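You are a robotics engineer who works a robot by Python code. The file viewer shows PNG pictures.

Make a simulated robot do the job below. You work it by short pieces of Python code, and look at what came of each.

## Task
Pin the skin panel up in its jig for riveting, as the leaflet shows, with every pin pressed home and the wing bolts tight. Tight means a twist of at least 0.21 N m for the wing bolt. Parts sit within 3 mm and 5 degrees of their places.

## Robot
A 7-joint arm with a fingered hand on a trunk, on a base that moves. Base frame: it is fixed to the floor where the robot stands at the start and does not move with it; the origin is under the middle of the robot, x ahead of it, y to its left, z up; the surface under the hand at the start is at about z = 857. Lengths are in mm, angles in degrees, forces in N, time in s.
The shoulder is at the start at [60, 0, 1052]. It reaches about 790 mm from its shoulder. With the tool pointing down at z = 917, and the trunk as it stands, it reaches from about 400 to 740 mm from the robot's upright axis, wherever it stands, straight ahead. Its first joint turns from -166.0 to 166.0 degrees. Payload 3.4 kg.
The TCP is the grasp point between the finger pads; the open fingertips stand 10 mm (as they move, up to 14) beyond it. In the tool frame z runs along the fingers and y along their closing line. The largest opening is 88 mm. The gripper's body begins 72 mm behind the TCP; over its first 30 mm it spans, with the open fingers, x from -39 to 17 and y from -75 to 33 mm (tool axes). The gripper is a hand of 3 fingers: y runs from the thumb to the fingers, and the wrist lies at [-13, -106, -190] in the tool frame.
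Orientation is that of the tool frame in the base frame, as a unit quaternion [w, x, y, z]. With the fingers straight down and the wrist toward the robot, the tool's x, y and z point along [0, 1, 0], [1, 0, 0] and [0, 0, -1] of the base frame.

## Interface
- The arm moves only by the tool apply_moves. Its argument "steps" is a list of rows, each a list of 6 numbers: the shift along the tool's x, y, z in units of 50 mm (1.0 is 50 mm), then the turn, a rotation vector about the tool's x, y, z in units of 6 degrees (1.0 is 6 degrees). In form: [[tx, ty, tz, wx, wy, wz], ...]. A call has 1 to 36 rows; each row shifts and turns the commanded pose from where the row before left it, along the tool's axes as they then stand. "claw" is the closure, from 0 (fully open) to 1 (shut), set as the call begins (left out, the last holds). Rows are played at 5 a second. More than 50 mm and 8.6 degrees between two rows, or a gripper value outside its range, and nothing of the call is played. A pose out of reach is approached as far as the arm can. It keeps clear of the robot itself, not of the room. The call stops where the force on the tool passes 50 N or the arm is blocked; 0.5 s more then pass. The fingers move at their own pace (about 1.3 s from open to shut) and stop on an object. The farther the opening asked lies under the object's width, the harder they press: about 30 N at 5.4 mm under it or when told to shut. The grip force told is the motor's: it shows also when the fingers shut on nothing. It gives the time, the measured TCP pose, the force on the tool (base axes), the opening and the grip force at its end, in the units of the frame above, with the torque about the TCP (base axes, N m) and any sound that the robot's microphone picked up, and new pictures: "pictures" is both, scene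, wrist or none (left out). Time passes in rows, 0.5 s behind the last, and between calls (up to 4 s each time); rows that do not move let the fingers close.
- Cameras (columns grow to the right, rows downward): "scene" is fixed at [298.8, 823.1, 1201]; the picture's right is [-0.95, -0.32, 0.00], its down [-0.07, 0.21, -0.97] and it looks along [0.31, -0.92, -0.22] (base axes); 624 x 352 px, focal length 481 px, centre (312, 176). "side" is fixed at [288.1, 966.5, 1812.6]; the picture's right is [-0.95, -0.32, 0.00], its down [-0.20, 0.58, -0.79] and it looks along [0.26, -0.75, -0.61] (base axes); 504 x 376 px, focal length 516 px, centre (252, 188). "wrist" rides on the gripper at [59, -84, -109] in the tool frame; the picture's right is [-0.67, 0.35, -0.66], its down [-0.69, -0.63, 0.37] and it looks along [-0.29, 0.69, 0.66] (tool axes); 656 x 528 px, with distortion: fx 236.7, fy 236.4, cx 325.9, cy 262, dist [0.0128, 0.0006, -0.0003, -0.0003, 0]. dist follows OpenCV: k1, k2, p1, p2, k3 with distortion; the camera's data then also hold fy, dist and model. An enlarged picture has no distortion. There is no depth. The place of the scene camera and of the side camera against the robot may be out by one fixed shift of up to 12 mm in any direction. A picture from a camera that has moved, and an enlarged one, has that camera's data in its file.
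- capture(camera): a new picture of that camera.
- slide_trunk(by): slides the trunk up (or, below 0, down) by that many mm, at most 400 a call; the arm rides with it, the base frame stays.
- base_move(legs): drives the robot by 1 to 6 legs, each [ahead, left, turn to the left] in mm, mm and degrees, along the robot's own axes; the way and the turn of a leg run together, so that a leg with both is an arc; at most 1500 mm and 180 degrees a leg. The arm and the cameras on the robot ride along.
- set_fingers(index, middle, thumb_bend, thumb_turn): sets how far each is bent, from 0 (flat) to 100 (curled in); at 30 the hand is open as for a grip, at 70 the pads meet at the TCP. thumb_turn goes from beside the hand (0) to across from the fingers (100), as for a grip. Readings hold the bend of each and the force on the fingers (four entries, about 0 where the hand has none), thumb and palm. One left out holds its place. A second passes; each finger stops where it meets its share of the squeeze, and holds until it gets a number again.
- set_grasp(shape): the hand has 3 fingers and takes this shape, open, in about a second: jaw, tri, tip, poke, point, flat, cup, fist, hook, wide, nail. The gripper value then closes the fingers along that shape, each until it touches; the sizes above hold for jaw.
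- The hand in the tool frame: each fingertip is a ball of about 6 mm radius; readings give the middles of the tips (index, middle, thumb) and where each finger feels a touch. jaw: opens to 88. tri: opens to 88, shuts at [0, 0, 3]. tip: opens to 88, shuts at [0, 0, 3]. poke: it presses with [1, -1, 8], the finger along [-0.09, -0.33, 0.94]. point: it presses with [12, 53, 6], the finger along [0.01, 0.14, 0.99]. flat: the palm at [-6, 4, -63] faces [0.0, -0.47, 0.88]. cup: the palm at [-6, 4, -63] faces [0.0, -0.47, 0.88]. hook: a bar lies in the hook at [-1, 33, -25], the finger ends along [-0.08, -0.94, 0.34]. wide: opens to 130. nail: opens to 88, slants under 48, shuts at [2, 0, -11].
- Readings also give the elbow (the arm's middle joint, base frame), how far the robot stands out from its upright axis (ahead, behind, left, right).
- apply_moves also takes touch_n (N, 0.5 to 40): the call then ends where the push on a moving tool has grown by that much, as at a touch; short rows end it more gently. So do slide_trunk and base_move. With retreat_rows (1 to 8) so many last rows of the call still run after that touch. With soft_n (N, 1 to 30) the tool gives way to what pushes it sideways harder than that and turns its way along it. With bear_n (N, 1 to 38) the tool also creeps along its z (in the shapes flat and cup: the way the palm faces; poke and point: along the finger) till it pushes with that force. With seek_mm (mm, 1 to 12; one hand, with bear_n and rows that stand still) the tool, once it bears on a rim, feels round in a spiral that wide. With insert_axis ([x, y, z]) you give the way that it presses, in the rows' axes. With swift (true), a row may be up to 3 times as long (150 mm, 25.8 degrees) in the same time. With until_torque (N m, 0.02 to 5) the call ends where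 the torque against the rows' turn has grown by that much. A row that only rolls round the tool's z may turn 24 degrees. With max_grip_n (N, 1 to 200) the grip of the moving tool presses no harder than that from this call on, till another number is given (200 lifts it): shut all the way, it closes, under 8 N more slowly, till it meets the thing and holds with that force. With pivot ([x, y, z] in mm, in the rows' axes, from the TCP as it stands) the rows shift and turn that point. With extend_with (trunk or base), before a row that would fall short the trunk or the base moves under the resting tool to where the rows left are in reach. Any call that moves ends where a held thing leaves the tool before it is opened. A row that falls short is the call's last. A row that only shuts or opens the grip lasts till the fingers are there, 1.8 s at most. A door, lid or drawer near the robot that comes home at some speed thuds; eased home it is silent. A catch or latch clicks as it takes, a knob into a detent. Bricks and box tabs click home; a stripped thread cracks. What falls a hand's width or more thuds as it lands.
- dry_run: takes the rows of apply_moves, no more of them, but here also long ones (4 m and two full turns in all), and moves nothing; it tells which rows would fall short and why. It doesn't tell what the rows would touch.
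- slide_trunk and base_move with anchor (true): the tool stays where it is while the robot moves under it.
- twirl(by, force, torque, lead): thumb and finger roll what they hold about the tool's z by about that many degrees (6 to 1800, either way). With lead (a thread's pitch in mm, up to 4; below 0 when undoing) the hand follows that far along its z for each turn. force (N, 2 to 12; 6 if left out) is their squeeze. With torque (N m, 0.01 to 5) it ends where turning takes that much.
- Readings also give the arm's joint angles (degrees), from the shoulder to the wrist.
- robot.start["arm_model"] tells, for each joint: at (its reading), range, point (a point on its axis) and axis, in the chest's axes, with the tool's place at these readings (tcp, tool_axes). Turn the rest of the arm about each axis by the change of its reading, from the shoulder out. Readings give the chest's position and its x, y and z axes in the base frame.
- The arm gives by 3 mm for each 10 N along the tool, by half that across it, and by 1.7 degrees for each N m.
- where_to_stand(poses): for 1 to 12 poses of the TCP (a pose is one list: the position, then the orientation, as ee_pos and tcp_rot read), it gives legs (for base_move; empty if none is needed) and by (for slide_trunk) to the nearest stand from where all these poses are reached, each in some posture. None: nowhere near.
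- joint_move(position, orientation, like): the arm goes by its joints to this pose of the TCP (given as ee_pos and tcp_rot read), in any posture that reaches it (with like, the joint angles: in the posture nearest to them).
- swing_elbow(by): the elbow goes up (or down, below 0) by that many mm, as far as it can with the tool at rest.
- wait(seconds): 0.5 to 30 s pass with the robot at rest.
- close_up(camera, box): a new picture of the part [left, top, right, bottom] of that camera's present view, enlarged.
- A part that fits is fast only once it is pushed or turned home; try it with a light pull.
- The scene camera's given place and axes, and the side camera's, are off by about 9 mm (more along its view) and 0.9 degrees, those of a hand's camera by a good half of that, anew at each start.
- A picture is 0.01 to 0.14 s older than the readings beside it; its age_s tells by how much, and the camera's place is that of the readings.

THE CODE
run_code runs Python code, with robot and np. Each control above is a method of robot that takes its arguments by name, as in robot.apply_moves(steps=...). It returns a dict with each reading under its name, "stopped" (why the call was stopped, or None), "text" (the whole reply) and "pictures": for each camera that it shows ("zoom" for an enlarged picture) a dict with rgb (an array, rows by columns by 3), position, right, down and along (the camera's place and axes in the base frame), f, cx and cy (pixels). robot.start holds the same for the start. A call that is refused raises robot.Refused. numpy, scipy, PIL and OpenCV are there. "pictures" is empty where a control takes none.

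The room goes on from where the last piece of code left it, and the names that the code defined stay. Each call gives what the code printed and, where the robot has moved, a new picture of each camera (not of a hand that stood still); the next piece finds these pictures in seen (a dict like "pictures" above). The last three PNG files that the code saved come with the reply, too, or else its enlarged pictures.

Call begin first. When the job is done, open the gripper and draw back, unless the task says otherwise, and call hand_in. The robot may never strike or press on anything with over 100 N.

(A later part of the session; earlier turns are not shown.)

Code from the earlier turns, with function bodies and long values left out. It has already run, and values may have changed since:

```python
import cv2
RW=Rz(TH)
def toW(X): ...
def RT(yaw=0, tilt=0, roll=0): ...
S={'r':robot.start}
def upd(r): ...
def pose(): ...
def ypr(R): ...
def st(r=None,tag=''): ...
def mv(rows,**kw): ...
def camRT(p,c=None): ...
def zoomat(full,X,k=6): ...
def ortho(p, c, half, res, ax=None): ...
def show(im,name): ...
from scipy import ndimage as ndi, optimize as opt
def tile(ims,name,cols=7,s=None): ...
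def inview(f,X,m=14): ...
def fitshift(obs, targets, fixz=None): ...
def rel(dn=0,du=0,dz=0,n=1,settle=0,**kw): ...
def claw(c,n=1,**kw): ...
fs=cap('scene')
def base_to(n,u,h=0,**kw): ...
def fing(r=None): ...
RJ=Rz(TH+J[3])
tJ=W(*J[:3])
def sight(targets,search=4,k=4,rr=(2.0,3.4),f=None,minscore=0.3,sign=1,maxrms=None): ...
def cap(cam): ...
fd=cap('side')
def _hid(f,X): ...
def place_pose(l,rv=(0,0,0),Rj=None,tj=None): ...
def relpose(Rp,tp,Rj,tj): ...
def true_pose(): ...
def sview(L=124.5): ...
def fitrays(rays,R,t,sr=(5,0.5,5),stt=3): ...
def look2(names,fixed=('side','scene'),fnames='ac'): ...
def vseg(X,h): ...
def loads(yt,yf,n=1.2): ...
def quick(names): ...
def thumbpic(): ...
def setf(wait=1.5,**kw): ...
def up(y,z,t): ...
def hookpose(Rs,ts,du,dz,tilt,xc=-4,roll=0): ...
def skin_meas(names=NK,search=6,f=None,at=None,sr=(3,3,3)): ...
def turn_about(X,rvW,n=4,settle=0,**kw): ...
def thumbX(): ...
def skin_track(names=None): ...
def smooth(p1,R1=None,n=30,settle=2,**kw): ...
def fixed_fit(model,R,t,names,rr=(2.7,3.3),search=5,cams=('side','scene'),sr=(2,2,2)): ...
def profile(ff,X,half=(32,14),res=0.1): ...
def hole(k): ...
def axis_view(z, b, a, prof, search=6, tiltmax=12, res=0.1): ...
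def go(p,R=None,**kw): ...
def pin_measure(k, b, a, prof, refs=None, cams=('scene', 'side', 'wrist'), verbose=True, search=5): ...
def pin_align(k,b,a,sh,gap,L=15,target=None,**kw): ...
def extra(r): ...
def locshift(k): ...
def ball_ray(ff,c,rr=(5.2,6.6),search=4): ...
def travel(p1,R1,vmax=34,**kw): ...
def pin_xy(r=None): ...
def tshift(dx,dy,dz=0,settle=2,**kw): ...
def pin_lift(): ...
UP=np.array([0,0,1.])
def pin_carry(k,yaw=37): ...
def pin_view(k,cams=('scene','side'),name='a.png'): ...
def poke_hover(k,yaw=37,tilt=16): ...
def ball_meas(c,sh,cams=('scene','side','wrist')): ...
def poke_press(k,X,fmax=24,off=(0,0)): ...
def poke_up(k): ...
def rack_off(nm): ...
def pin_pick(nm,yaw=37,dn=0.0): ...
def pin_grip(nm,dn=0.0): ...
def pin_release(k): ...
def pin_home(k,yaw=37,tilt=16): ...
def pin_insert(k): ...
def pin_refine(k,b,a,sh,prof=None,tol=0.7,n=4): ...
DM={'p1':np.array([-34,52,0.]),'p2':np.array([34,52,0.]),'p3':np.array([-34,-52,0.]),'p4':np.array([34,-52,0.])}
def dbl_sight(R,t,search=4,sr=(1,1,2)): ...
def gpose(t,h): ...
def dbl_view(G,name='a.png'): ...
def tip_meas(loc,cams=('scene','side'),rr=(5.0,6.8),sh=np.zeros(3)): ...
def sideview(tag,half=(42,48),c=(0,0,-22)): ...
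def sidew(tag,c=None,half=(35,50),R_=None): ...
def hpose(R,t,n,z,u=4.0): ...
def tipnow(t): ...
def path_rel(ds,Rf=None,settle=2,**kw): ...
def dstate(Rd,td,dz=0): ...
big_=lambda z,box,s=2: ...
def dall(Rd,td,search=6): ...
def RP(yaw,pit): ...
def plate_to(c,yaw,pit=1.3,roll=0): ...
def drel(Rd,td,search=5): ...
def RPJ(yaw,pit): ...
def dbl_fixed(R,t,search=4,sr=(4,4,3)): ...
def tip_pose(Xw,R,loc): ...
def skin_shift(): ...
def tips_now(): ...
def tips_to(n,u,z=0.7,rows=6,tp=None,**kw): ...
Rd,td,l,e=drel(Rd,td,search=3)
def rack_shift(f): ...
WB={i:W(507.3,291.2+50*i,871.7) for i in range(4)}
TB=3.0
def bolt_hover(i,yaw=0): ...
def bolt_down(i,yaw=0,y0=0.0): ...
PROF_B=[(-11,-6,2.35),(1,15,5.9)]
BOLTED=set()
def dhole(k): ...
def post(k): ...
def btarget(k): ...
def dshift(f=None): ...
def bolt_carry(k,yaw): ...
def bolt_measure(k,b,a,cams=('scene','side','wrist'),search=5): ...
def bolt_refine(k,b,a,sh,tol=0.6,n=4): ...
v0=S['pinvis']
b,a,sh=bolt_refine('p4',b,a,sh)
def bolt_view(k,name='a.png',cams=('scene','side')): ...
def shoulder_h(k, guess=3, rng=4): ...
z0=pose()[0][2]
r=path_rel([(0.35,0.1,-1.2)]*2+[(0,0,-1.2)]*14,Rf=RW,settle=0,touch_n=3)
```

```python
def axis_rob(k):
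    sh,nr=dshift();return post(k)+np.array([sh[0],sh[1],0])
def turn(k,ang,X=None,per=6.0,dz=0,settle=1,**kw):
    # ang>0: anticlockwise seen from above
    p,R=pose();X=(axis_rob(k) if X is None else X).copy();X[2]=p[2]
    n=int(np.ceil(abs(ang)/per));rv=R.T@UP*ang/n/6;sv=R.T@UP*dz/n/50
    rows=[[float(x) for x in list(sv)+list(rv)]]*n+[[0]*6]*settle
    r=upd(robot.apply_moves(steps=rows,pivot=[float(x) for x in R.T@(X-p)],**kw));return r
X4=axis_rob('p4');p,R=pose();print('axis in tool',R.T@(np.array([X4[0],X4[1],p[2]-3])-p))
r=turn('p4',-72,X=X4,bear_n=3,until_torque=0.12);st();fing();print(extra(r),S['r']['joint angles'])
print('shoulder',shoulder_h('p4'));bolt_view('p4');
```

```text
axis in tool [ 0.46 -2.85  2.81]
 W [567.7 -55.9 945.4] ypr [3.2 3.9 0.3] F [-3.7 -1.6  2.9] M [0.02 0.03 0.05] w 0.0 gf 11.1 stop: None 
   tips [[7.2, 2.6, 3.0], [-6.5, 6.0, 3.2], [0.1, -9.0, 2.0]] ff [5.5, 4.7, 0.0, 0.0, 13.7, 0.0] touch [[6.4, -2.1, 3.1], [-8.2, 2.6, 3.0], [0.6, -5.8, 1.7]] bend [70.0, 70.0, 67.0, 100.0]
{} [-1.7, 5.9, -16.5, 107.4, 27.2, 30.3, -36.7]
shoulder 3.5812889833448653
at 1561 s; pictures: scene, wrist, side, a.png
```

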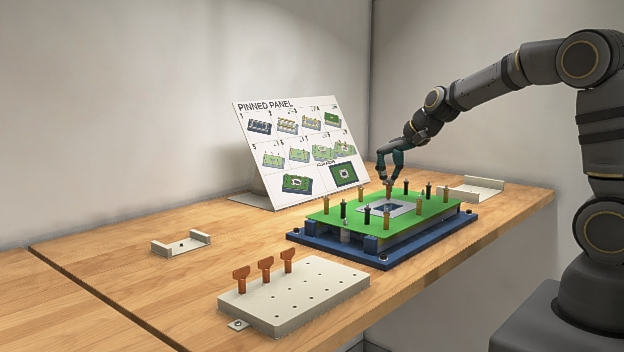

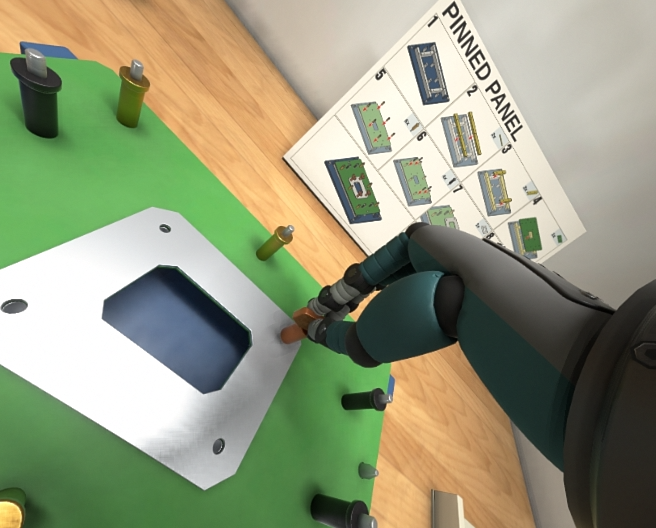

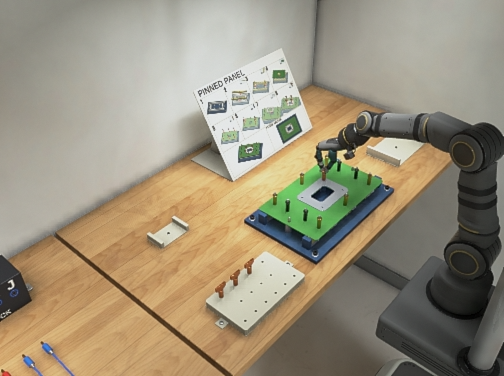

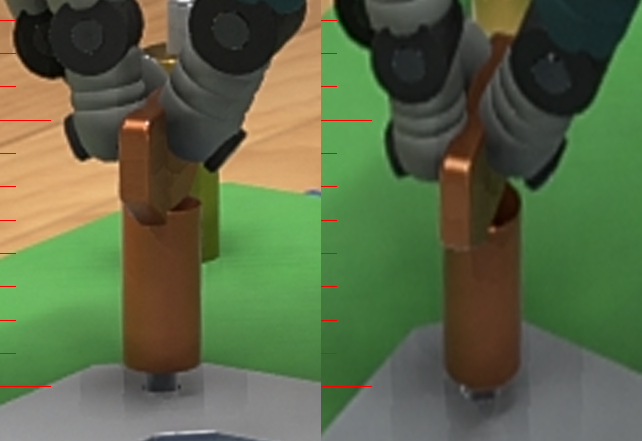

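```python
rel(dn=-1.0,du=-0.4,settle=1);st()
X4=axis_rob('p4')
r=turn('p4',-84,X=X4,bear_n=2,until_torque=0.12);st();fing();print(extra(r),S['r']['joint angles'])
print('shoulder',shoulder_h('p4'),shoulder_h('p4'));bolt_view('p4');
```

```text
W [567.6 -56.  945.3] ypr [3.  4.  0.3] F [-1.7 -1.6  3.1] M [-0.01  0.06  0.  ] w 0.0 gf 11.1 stop: None 
 W [565.6 -58.9 945.9] ypr [-80.8   4.2   0.4] F [-0.3  1.9  1.4] M [ 0.02 -0.01  0.01] w 0.0 gf 11.1 stop: None 
   tips [[8.1, 1.5, 4.0], [-6.9, 6.3, 3.0], [0.1, -9.0, 2.0]] ff [6.5, 5.4, 0.0, 0.0, 13.2, 0.0] touch [[7.4, -1.2, 3.1], [-7.7, 2.5, 2.8], [1.3, -4.9, 1.9]] bend [69.0, 70.0, 67.0, 100.0]
{} [-26.4, 23.2, -25.9, 86.9, -33.1, 69.9, 94.5]
shoulder 3.2312889833448657 3.2312889833448657
at 1565 s; pictures: scene, wrist, side, a.png
```

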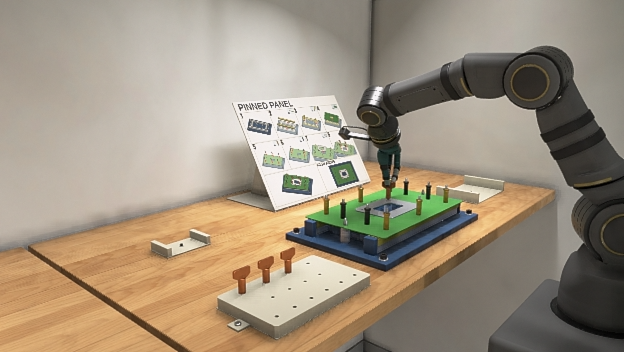

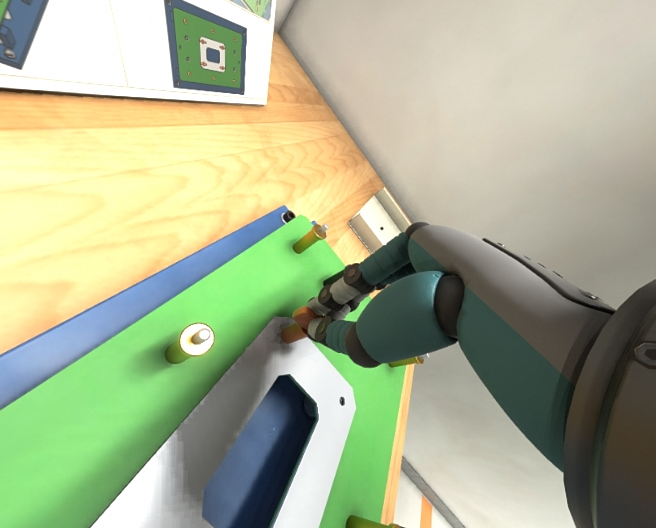

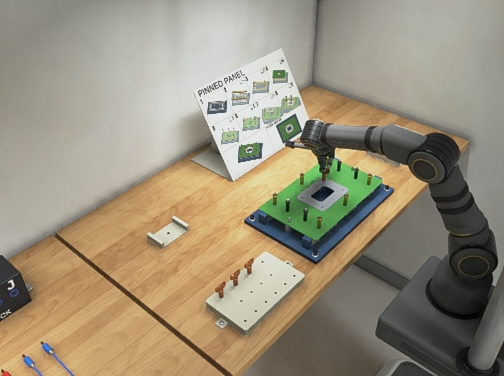

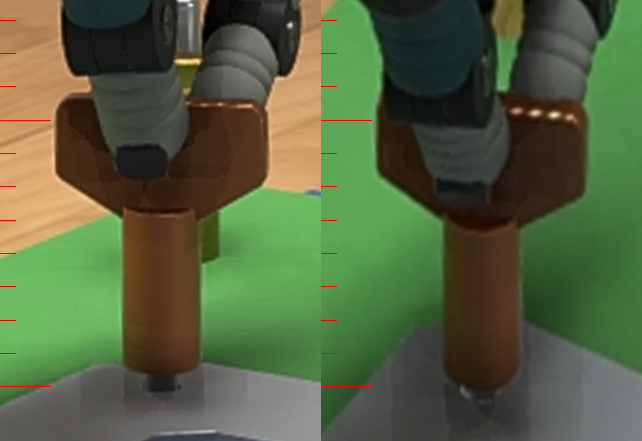

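```python
def relax(n=1):
    for i in range(n):
        r=mv([[0]*6]*3);F=np.array(r.get('mean force',r['ft_force']),float)
        if np.hypot(F[0],F[1])<2.0 and abs(F[2])<3: return
        d=toW(F)*np.array([0.25,0.25,0.3]);d=np.clip(d,-1.5,1.5);rel(dn=d[0],du=d[1],dz=d[2],settle=1)
def regrip(k,yaw,shoulder,grip=11,opening=0.5,yoff=-2.3):
    # open, swing back about the bolt, centre on it, close
    claw(opening,3,max_grip_n=grip)
    y0=ypr(pose()[1])[0]
    if abs(yaw-y0)>2:
        r=turn(k,yaw-y0,X=S['Xax'],per=8,settle=2)
        if r['stopped']: raise RuntimeError(r['stopped'])
        if abs(ypr(pose()[1])[0]-yaw)>3: raise RuntimeError('yaw short')
    sh,nr=dshift();X=post(k)+sh+[0,0,shoulder+38.2];S['Xax']=X
    p,R=pose();c=R.T@(X-p)-np.array([0,yoff,0])
    if np.linalg.norm(c)>0.9 and nr>0: tshift(*(0.85*c),settle=1)
    claw(0.74,2);r=claw(1,4,max_grip_n=grip)
    return r
def run_down(k,shoulder,stop=0.75,y_hi=None):
    while shoulder>stop:
        y=ypr(pose()[1])[0];y_hi=y+180
        r=regrip(k,y_hi,shoulder);ff=r['finger forces']
        if min(ff[0]+ff[1],ff[4])<4: fing();raise RuntimeError('no grip')
        relax()
        r=turn(k,-180,X=S['Xax'],per=7.5,dz=-0.5,until_torque=0.12)
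        sn=shoulder_h(k);print('stroke: yaw',ypr(pose()[1])[0].round(0),'F',toW(r['ft_force']).round(1),'M',toW(r['moment']).round(2),r['finger forces'],'shoulder',round(sn,2),r['stopped'],extra(r).get('heard'))
        if r['stopped'] or sn>shoulder-0.15: return sn
        shoulder=sn
    return shoulder
S['Xax']=axis_rob('p4');BOLTED.add('p4')
sn=run_down('p4',3.23,stop=2.5);bolt_view('p4');
```

```text
stroke: yaw -81.0 F [ 0.6 -1.  -0.1] M [-0.02  0.02  0.02] [4.3, 6.7, 0.0, 0.0, 10.2, 0.0] shoulder 2.78 None None
stroke: yaw -81.0 F [ 4.2 -2.9 -1.1] M [-0.03 -0.02  0.  ] [5.9, 6.2, 0.0, 0.1, 8.5, 0.0] shoulder 2.33 None None
at 1599 s; pictures: scene, wrist, side, a.png
```

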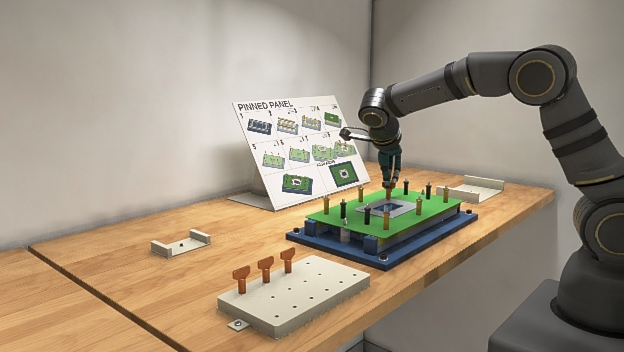

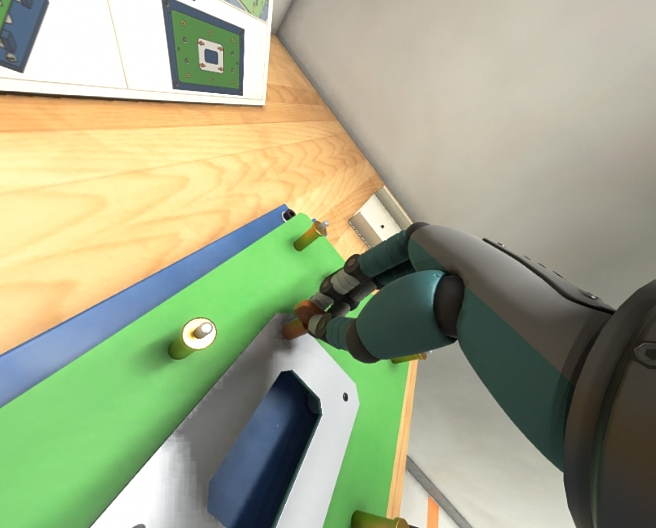

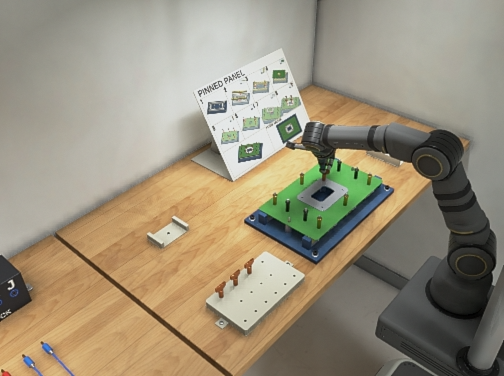

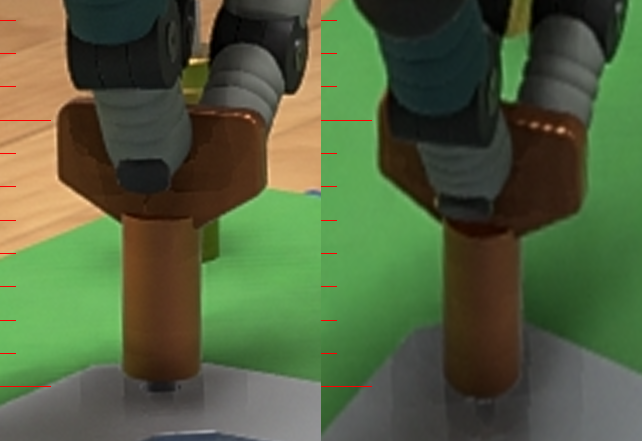

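```python
def run_down(k,shoulder,stop=0.8):
    while shoulder>stop:
        y=ypr(pose()[1])[0];y_hi=y+180
        r=regrip(k,y_hi,shoulder);ff=r['finger forces']
        if min(ff[0]+ff[1],ff[4])<4: fing();raise RuntimeError('no grip')
        relax()
        S['Xax']=axis_rob(k)
        r=turn(k,-180,X=S['Xax'],per=7.5,dz=-0.45,until_torque=0.12)
        sn=shoulder_h(k);print('stroke: yaw',ypr(pose()[1])[0].round(0),'F',toW(r['ft_force']).round(1),'M',toW(r['moment']).round(2),r['finger forces'],'shoulder',round(sn,2),r['stopped'],extra(r).get('heard'))
        if r['stopped'] or sn>shoulder-0.15: return sn
        shoulder=sn
    return shoulder
sn=run_down('p4',sn,stop=1.0);bolt_view('p4');
```

```text
stroke: yaw -82.0 F [-2.9  0.1  0.2] M [0.01 0.01 0.02] [4.2, 6.0, 0.0, 0.1, 11.8, 0.1] shoulder 1.63 None None
stroke: yaw -82.0 F [-2.6  1.1 -0.2] M [ 0.02 -0.04  0.05] [2.9, 5.5, 0.0, 0.1, 10.1, 0.0] shoulder 1.13 None None
stroke: yaw -82.0 F [ 1.8  2.1 -0.8] M [ 0.04 -0.01 -0.01] [2.9, 6.1, 0.1, 0.0, 10.0, 0.1] shoulder 0.88 None None
at 1652 s; pictures: scene, wrist, side, a.png
```

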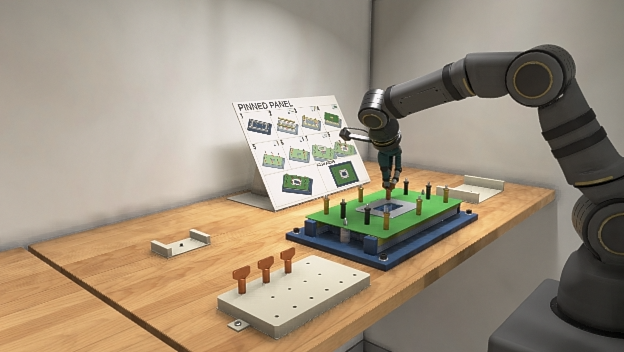

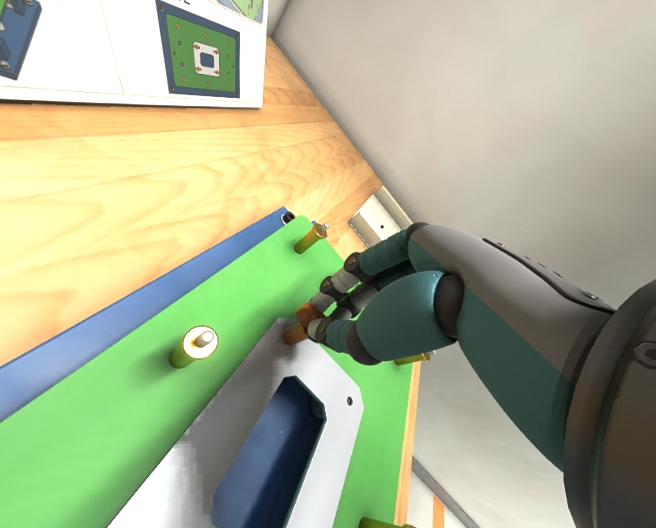

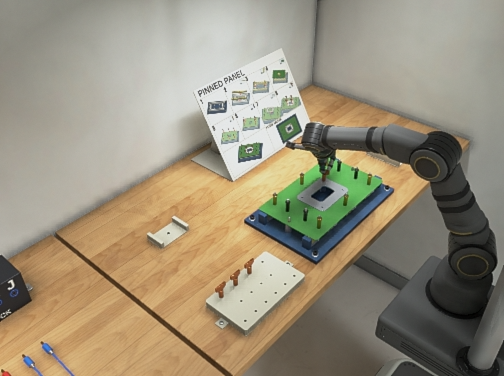

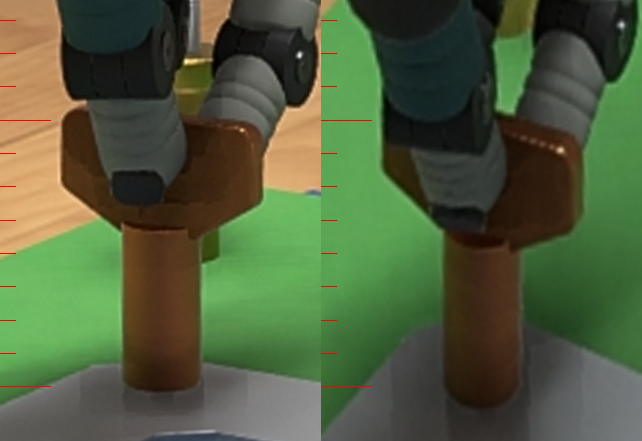

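```python
def wing_rel(r=None):
    t=np.array((r or S['r'])['fingertips']);return np.degrees(np.arctan2(t[1,1]-t[0,1],t[0,0]-t[1,0]))
WING={};SHO={}
def bolt_leave(k,sn):
    WING[k]=(ypr(pose()[1])[0]+wing_rel())%180;SHO[k]=sn;print(k,'wing',WING[k].round(0))
    claw(0.55,3);r=rel(dz=25,n=4,touch_n=3)
    if r['stopped']: raise RuntimeError('stopped on rise')
    rel(dz=45,n=3)
def bolt_pick(i):
    Rt=RT(0,TB);P=WB[i];p,R=pose()
    if abs(ypr(R)[0])>30: travel(p,Rt)
    travel(P+[0,0,135],Rt,claw=0.68,max_grip_n=11)
    go(P+[0,0,62],Rt,step=12,settle=2)
    bolt_down(i,y0=-1.8)
    claw(1,6,max_grip_n=7);r=claw(1,3,max_grip_n=11);fing();ff=r['finger forces']
    if min(ff[0],ff[1])<1.5 or ff[4]<6: raise RuntimeError('bad grip')
    r=rel(dz=24,n=8,touch_n=5)
    if r['stopped']: raise RuntimeError('stopped on lift')
    rel(dz=20,n=3)
def bolt_carry(k,yaw):
    Rt=RT(yaw,TB);h=btarget(k);p,R=pose()
    if p[2]<1000: go(np.array([p[0],p[1],1015.]),R,step=15,settle=0)
    travel(np.array([h[0],h[1],1015.]),Rt,vmax=28)
    go(h+[0,0,39+15+9]-Rt@[0,-2,0],Rt,step=8,settle=2);st();fing();print(S['r']['joint angles'])
    sh,nr=dshift();p,R=pose();return bolt_measure(k,p-sh+R@[0,-2,0]-[0,0,39],UP)
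bolt_leave('p4',sn)
Rd,td,l,e=drel(Rd,td,search=3)
bolt_pick(1)
b,a,sh=bolt_carry('p2',90);v0=S['pinvis']
b,a,sh=bolt_refine('p2',b,a,sh);st();tile([v0,S['pinvis']],'a.png',cols=1)
```

```text
p4 wing 99.0
fixed 4 [531.58  -3.95 903.26] [-0.07 -0.08 -0.07] max 0.08
   rel skin [-0.28  0.5   2.05] yaw,pit,roll [ 0.07 -0.08 -0.07] [0.1, 0.0, 0.1, 0.0, 0.0, 0.0]
sh [ 0.68 -0.29 -1.13] 0.12 6
 W [508.8 341.2 905.9] ypr [0.1 2.6 0. ] F [ 0.4 -0.2  0. ] M [ 0.02 -0.03 -0.01] w 27.6 gf 0.0 stop: None 
bolt in tool [ 0.19 -1.51  2.33] 0.06 6
   tips [[7.3, 3.6, 2.3], [-7.0, 5.5, 2.8], [0.0, -8.5, 3.1]] ff [5.3, 4.6, 0.0, 0.1, 9.9, 0.0] touch [[7.8, 1.1, 3.6], [-7.7, 2.2, 3.0], [-0.1, -4.2, 2.4]] bend [70.0, 70.0, 68.0, 100.0]
 W [565.   50.3 967.3] ypr [90.1  3.1  0. ] F [-0.1 -0.5  0.4] M [0.   0.02 0.01] w 1.4 gf 10.8 stop: None 
   tips [[6.7, 4.6, 4.4], [-7.3, 5.1, 3.5], [0.1, -8.4, 2.4]] ff [5.5, 4.5, 0.0, 0.1, 10.0, 0.1] touch [[7.4, 1.0, 2.4], [-8.1, 2.2, 2.6], [-0.4, -4.0, 1.4]] bend [70.0, 70.0, 68.0, 100.0]
[10.4, 32.4, 2.2, 66.2, 38.4, 89.1, -102.3]
bolt tip-hole [-0.67 -0.93 12.48] tilt [0.5  1.83] scores [0.69, 0.65, 0.77] res 2.0 refs 2 sh [ 0.42 -0.17 -2.49]
bolt tip-hole [0.26 0.18 3.  ] tilt [ 0.06 -1.08] scores [0.73, 0.6, 0.73] res 1.4 refs 2 sh [ 0.13 -1.35 -2.66]
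 W [565.4  47.5 957. ] ypr [90.   5.1 -0.3] F [0.3 0.  0.4] M [0.   0.   0.01] w 0.1 gf 10.7 stop: None
at 1690 s; pictures: scene, wrist, side, a.png
```

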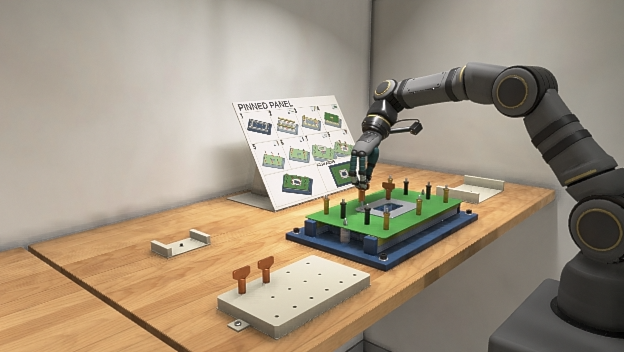

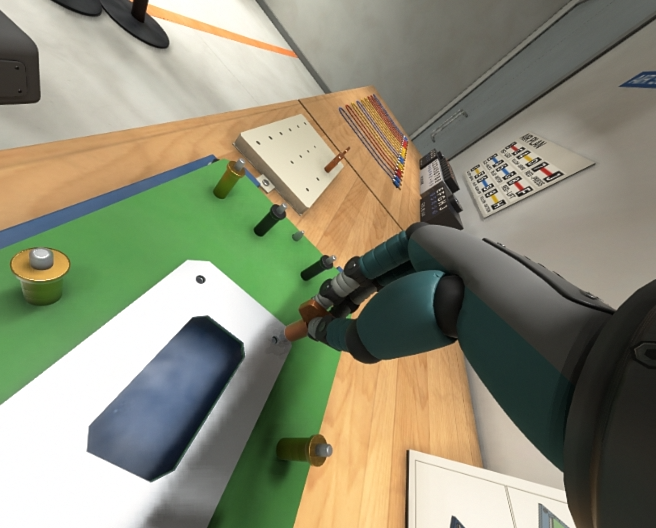

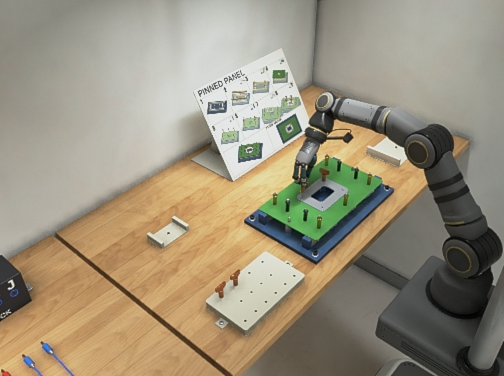

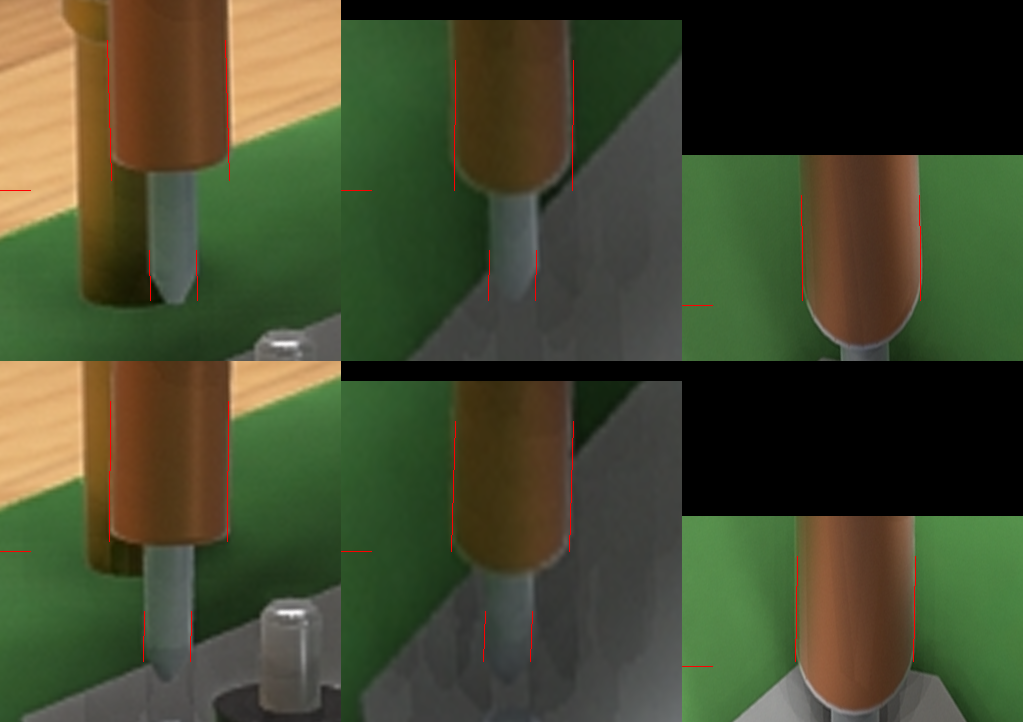

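```python
def bolt_start(k):
    z0=pose()[0][2]
    r=path_rel([(0,0,-1.2)]*19,Rf=RW,settle=0,touch_n=3);st();s0=shoulder_h(k);print('sunk',round(z0-pose()[0][2],1),'shoulder',round(s0,2))
    if not 2.5<s0<4.8: raise RuntimeError('not at thread')
    S['Xax']=axis_rob(k);y=ypr(pose()[1])[0]
    r=turn(k,-84,X=S['Xax'],bear_n=3,until_torque=0.12);st();s1=shoulder_h(k);print('shoulder',round(s1,2))
    if r['stopped']: raise RuntimeError(r['stopped'])
    F=toW(r['ft_force']);rel(dn=float(np.clip(F[0]*0.25,-1,1)),du=float(np.clip(F[1]*0.25,-1,1)),settle=1)
    S['Xax']=axis_rob(k)
    r=turn(k,-(y-84+84),X=S['Xax'],bear_n=2,until_torque=0.12);st();s2=shoulder_h(k);print('shoulder',round(s2,2))
    BOLTED.add(k);return s2
sn=bolt_start('p2');bolt_view('p2');
```

```text
STOPPED stopped in row 17: the force on the tool changed by as much as was asked; the commanded pose now lies on the row's line, as far along as the tool got
 W [565.7  48.7 941.9] ypr [90.1  5.1 -0.3] F [ 0.6 -0.9  2.1] M [-0.02  0.01  0.  ] w 0.0 gf 11.0 stop: stopped in row 17: the force on the tool changed by as much as was asked; the commanded pose now lies on the row's line, as far along as the tool got 
sunk 15.1 shoulder 3.82
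 W [566.6  48.3 939.2] ypr [6.2 5.3 0. ] F [-0.9  0.4  3.1] M [-0.01  0.02  0.02] w 0.6 gf 10.9 stop: None 
shoulder 3.62
 W [564.9  47.2 941.4] ypr [-83.7   5.3  -0.1] F [ 3.1 -1.8  0.9] M [ 0.01 -0.02  0.03] w 0.6 gf 11.5 stop: None 
shoulder 3.32
at 1701 s; pictures: scene, wrist, side, a.png
```

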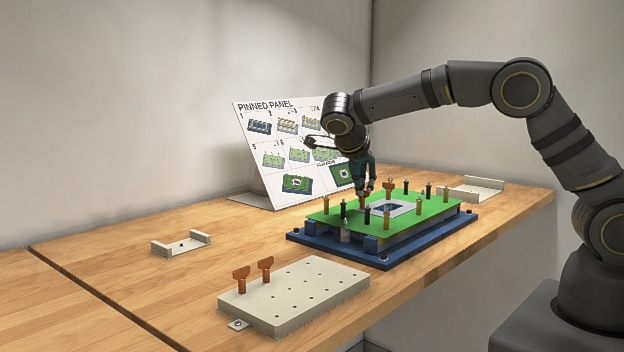

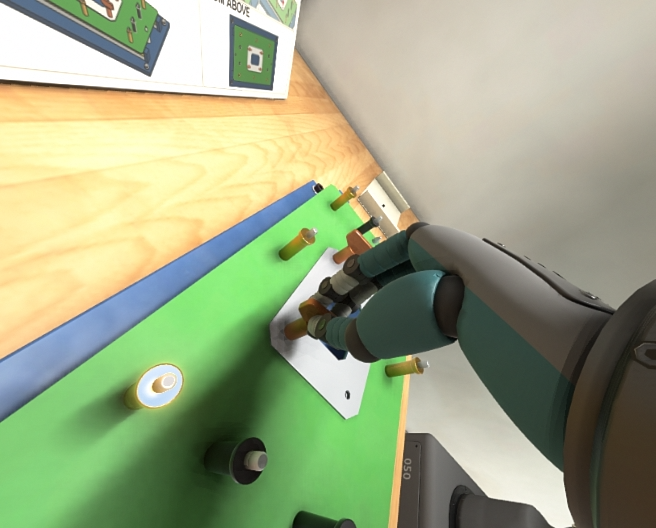

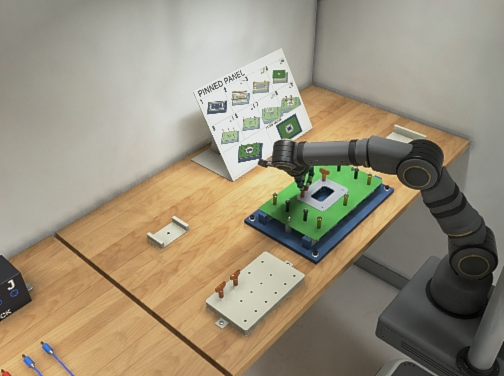

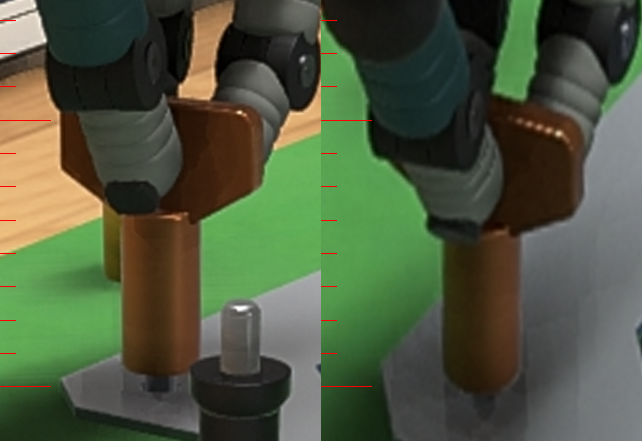

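```python
def axis_cam(k,shoulder):
    f=cap('wrist');b=post(k)+[0,0,shoulder-1.0];z=zoomat(f,b+[0,0,4],5)
    d=axis_view(z,b,UP,[(1,5,5.9),(5,10,5.9)],search=4,tiltmax=1.0)
    o=d['o'];e=o-b;e[2]=0;e/=np.linalg.norm(e);left=np.cross(UP,-e);b=b+left*(d['c']+d['m']*5)
    im,X=ortho(z,b+e*6,(7,1.5),0.05,(-e,left));g=im.astype(float);red=(g[...,0]-g[...,1])/(g[...,0]+g[...,1]+1);pr=ndi.gaussian_filter1d(red.mean(1),2)
    s=-1+np.arange(len(pr))*0.05;top=np.median(pr[:40]);i=np.argmax((pr<0.5*top)&(np.arange(len(pr))>30))
    dl=s[i]-5.9;ok=d['score']>0.5 and abs(dl)<3.5 and top>0.1
    S['axdbg']=(round(float(d['c']),2),round(float(dl),2),round(float(d['score']),2),round(float(top),2))
    if not ok: print('axis doubtful',S['axdbg']);return post(k)+[0,0,shoulder-1.0]
    return b+e*dl
def regrip(k,yaw,shoulder,grip=11,opening=0.5,yoff=-2.0,h=37.5):
    claw(opening,3,max_grip_n=grip)
    y0=ypr(pose()[1])[0]
    if abs(yaw-y0)>2:
        r=turn(k,yaw-y0,X=S['Xax'],per=8,settle=2)
        if r['stopped']: raise RuntimeError(r['stopped'])
        if abs(ypr(pose()[1])[0]-yaw)>3: raise RuntimeError('yaw short')
    X=axis_cam(k,shoulder)+[0,0,h];S['Xax']=X
    p,R=pose();c=R.T@(X-p)-np.array([0,yoff,0])
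    if np.linalg.norm(c)>0.9: tshift(*(0.85*c),settle=1)
    claw(0.74,2);r=claw(1,4,max_grip_n=grip)
    return r
def run_down(k,shoulder,stop=1.0):
    while shoulder>stop:
        y=ypr(pose()[1])[0];y_hi=y+180
        r=regrip(k,y_hi,shoulder);ff=r['finger forces']
        if min(ff[0]+ff[1],ff[4])<4: fing();raise RuntimeError('no grip')
        relax()
        S['Xax']=axis_cam(k,shoulder)
        r=turn(k,-180,X=S['Xax'],per=7.5,dz=-0.5,until_torque=0.12)
        sn=shoulder_h(k);print('stroke: yaw',ypr(pose()[1])[0].round(0),'wing',wing_rel().round(0),'F',toW(r['ft_force']).round(1),'M',toW(r['moment']).round(2),r['finger forces'],'shoulder',round(sn,2),r['stopped'],extra(r).get('heard'),S['axdbg'])
        if r['stopped'] or sn>shoulder-0.15: return sn
        shoulder=sn
    return shoulder
print(toW(axis_cam('p2',sn)-post('p2')),S['axdbg'],toW(axis_rob('p2')-post('p2')))
sn=run_down('p2',sn,stop=1.1);bolt_view('p2');
```

```text
[-1.04 -0.92  2.32] (-0.34, -1.3, 0.66, 0.21) [-1.27 -0.59  0.  ]
stroke: yaw -84.0 wing 8.0 F [-0.7 -3.3  0. ] M [ 0.01 -0.02  0.03] [5.0, 6.7, 0.0, 0.0, 9.2, 0.1] shoulder 2.82 None None (-0.12, -2.6, 0.64, 0.25)
stroke: yaw -84.0 wing 9.0 F [ 0.6 -1.2 -0.3] M [ 0.   -0.03  0.03] [3.7, 7.1, 0.0, 0.0, 8.6, 0.0] shoulder 2.42 None None (0.48, -1.0, 0.68, 0.25)
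stroke: yaw -84.0 wing 2.0 F [-0.1  3.   0.8] M [-0.03  0.01  0.06] [2.6, 6.8, 0.1, 0.1, 11.4, 0.0] shoulder 1.92 None None (-0.8, 0.8, 0.69, 0.24)
stroke: yaw -84.0 wing 1.0 F [0.9 1.5 0.1] M [ 0.02 -0.02  0.  ] [2.4, 5.8, 0.0, 0.1, 10.3, 0.0] shoulder 1.32 None None (0.04, -0.75, 0.69, 0.24)
stroke: yaw -84.0 wing 11.0 F [ 1.9  1.1 -0.8] M [ 0.03 -0.01  0.04] [6.2, 5.3, 0.0, 0.1, 10.8, 0.1] shoulder 0.92 None None (-0.88, -0.4, 0.66, 0.25)
at 1788 s; pictures: scene, wrist, side, a.png
```

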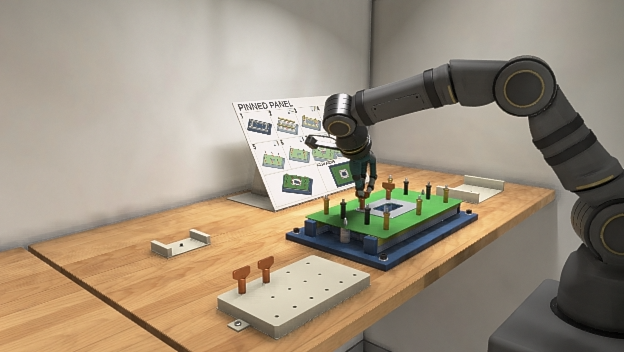

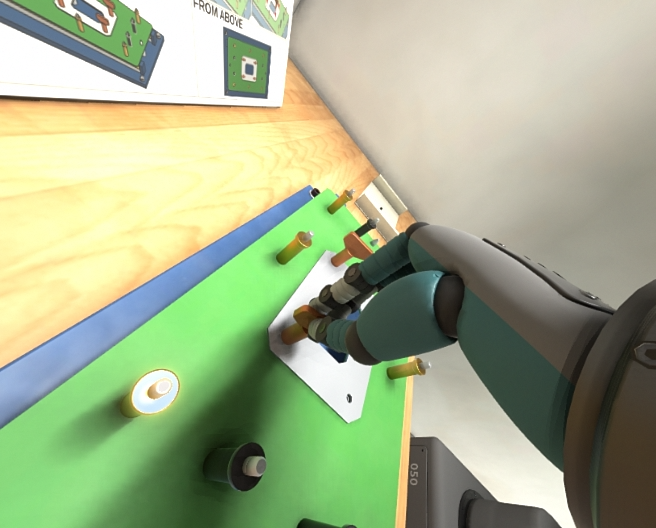

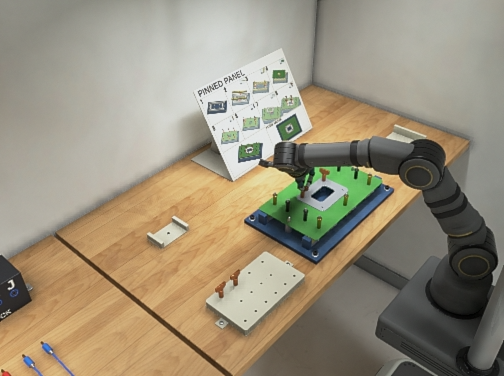

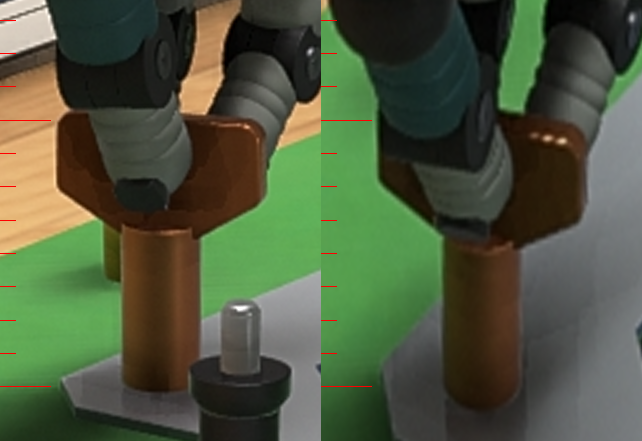

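```python
def shoulder_h(k,cam=None):
    ff=fd if (cam=='side' or (cam is None and k=='p1')) else fs
    b=post(k);z=zoomat(ff,b+[0,0,10],6);o,_,_=camRT(z);v=b-o;v/=np.linalg.norm(v);left=np.cross(UP,v);left/=np.linalg.norm(left)
    im,X=ortho(z,b+[0,0,3],(14,3),0.05,(UP,left));g=im.astype(float);red=(g[...,0]-g[...,1])/(g[...,0]+g[...,1]+1);pr=ndi.gaussian_filter1d(red[:,30:90].mean(1),2)
    hs=17-np.arange(len(pr))*0.05;top=np.median(pr[:60]);i=np.argmax((pr<0.5*top)&(np.arange(len(pr))>40))
    return hs[i]+5.9*abs(v[2])/np.hypot(v[0],v[1])
bolt_leave('p2',sn)
print([(k,round(shoulder_h(k),2),round(shoulder_h(k,'side'),2)) for k in ('p2','p4')])
travel(pose()[0],RT(0,TB));base_to(-18,20)
bolt_pick(2)
b,a,sh=bolt_carry('p3',90);v0=S['pinvis']
b,a,sh=bolt_refine('p3',b,a,sh);st();tile([v0,S['pinvis']],'a.png',cols=1)
```

```text
p2 wing 107.0
[('p2', np.float64(0.92), np.float64(1.01)), ('p4', np.float64(0.93), np.float64(1.24))]
base [-17.4  23.9  -0.6] None
sh [-0.27 -1.07 -1.29] 0.14 6
 W [509.1 389.4 906.7] ypr [-0.2  3.2  0.2] F [0.7 1.6 0.6] M [-0.01  0.01 -0.03] w 28.1 gf 0.0 stop: None 
bolt in tool [ 1.1  -2.79  2.12] 0.05 6
bolt in tool [ 0.08 -2.59  2.7 ] 0.11 6
   tips [[6.6, 5.3, 2.8], [-7.4, 4.3, 3.8], [-0.4, -8.3, 2.2]] ff [5.1, 5.7, 0.0, 0.0, 10.9, 0.0] touch [[7.1, 1.8, 2.9], [-7.4, -0.4, 2.6], [0.5, -3.8, 3.2]] bend [70.0, 70.0, 68.0, 100.0]
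 W [497.6 -55.5 966.8] ypr [89.8  3.1 -0.1] F [-0.2  0.6 -0.3] M [ 0.01 -0.03 -0.01] w 0.0 gf 11.1 stop: None 
   tips [[7.3, 5.0, 3.8], [-6.0, 4.7, 4.3], [-0.2, -8.0, 2.4]] ff [4.1, 6.7, 0.0, 0.0, 10.9, 0.1] touch [[6.8, 1.4, 3.7], [-6.2, 0.0, 3.3], [0.2, -4.1, 2.5]] bend [70.0, 70.0, 68.0, 100.0]
[28.9, 40.2, 12.8, 54.5, 29.8, 98.7, -107.1]
bolt tip-hole [ 0.29 -2.33 10.63] tilt [-0.85  1.82] scores [0.69, 0.72, 0.9] res 0.7 refs 2 sh [ 0.39 -0.95 -1.16]
bolt tip-hole [-0.86 -1.29  3.  ] tilt [0.33 0.23] scores [0.74, 0.59, 0.86] res 1.5 refs 1 sh [ 0.35  0.95 -0.8 ]
bolt tip-hole [-0.6 -0.2  3. ] tilt [0.71 0.81] scores [0.74, 0.61, 0.86] res 1.1 refs 2 sh [-0.02 -0.57 -0.29]
bolt tip-hole [0.5  0.08 3.  ] tilt [0.76 0.83] scores [0.74, 0.6, 0.84] res 1.2 refs 2 sh [-0.21 -0.61  0.41]
 W [498.6 -53.6 960. ] ypr [89.8  4.6  1. ] F [ 0.6 -0.9 -1.1] M [ 0.02 -0.04  0.01] w 0.0 gf 11.4 stop: None
at 1830 s; pictures: scene, wrist, side, a.png
```

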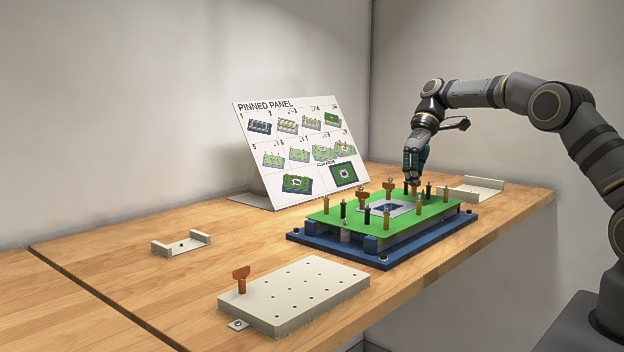

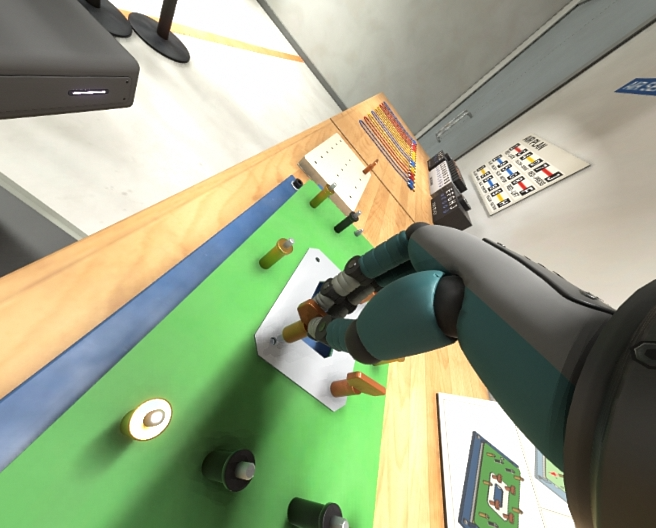

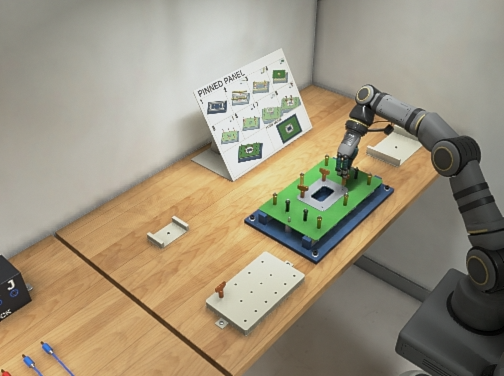

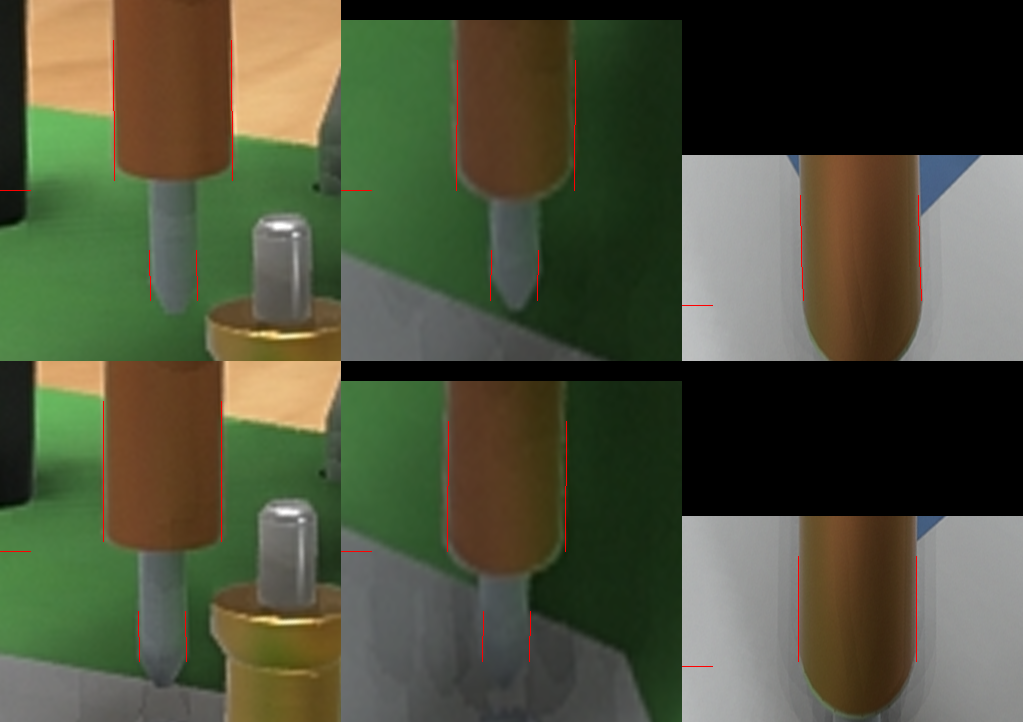

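```python
def bolt_start(k):
    z0=pose()[0][2]
    r=path_rel([(0,0,-1.2)]*19,Rf=RW,settle=0,touch_n=3);st();s0=shoulder_h(k);print('sunk',round(z0-pose()[0][2],1),'shoulder',round(s0,2))
    if not 2.5<s0<5.0: raise RuntimeError('not at thread')
    S['Xax']=axis_cam(k,s0);y=ypr(pose()[1])[0]
    r=turn(k,-84,X=S['Xax'],bear_n=3,until_torque=0.12);st();s1=shoulder_h(k);print('shoulder',round(s1,2))
    if r['stopped']: raise RuntimeError(r['stopped'])
    F=toW(r['ft_force']);rel(dn=float(np.clip(F[0]*0.25,-1,1)),du=float(np.clip(F[1]*0.25,-1,1)),settle=1)
    S['Xax']=axis_cam(k,s1)
    r=turn(k,-y,X=S['Xax'],bear_n=2,until_torque=0.12);st();s2=shoulder_h(k);print('shoulder',round(s2,2))
    if s2>s0-0.25: raise RuntimeError('did not draw in')
    BOLTED.add(k);return s2
sn=bolt_start('p3');v1=bolt_view('p3',name=None)
sn=run_down('p3',sn,stop=1.1);tile([v1,bolt_view('p3',name=None)],'a.png')
```

```text
STOPPED stopped in row 14: the force on the tool changed by as much as was asked; the commanded pose now lies on the row's line, as far along as the tool got
 W [498.3 -53.7 944.7] ypr [89.8  4.6  0.8] F [-1.1 -1.4 -0.4] M [0.   0.   0.04] w 0.0 gf 11.6 stop: stopped in row 14: the force on the tool changed by as much as was asked; the commanded pose now lies on the row's line, as far along as the tool got 
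sunk 15.3 shoulder 3.68
 W [498.5 -56.  942.6] ypr [5.6 4.9 0.8] F [-1.5 -2.5  2.7] M [-0.01 -0.    0.02] w 0.0 gf 10.7 stop: None 
shoulder 3.48
 W [498.  -57.1 941.4] ypr [-83.9   4.6   0.9] F [-0.1 -0.6  3.6] M [-0.03 -0.    0.03] w 0.0 gf 11.1 stop: None 
shoulder 3.28
stroke: yaw -84.0 wing 8.0 F [-0.7 -1.8 -0.8] M [0.   0.   0.04] [4.3, 5.8, 0.1, 0.0, 8.9, 0.1] shoulder 2.83 None None (0.32, -1.3, 0.74, 0.22)
stroke: yaw -84.0 wing 8.0 F [-2.2 -1.   0.6] M [-0.03 -0.02 -0.02] [2.5, 5.8, 0.0, 0.0, 8.0, 0.1] shoulder 2.38 None None (-0.9, 0.2, 0.76, 0.2)
stroke: yaw -84.0 wing 5.0 F [-0.8 -1.5  0.2] M [-0.01 -0.    0.03] [3.4, 6.8, 0.0, 0.1, 8.9, 0.0] shoulder 1.83 None None (0.98, 0.65, 0.74, 0.2)
stroke: yaw -84.0 wing 9.0 F [-0.9 -0.6 -0.5] M [0.03 0.01 0.  ] [3.7, 6.2, 0.0, 0.0, 9.7, 0.1] shoulder 1.43 None None (-0.52, -0.6, 0.73, 0.22)
stroke: yaw -84.0 wing 17.0 F [-0.9 -1.  -0.2] M [0.03 0.03 0.02] [6.8, 6.3, 0.1, 0.0, 11.7, 0.1] shoulder 0.88 None None (-0.3, 0.0, 0.78, 0.21)
at 1932 s; pictures: scene, wrist, side, a.png
```

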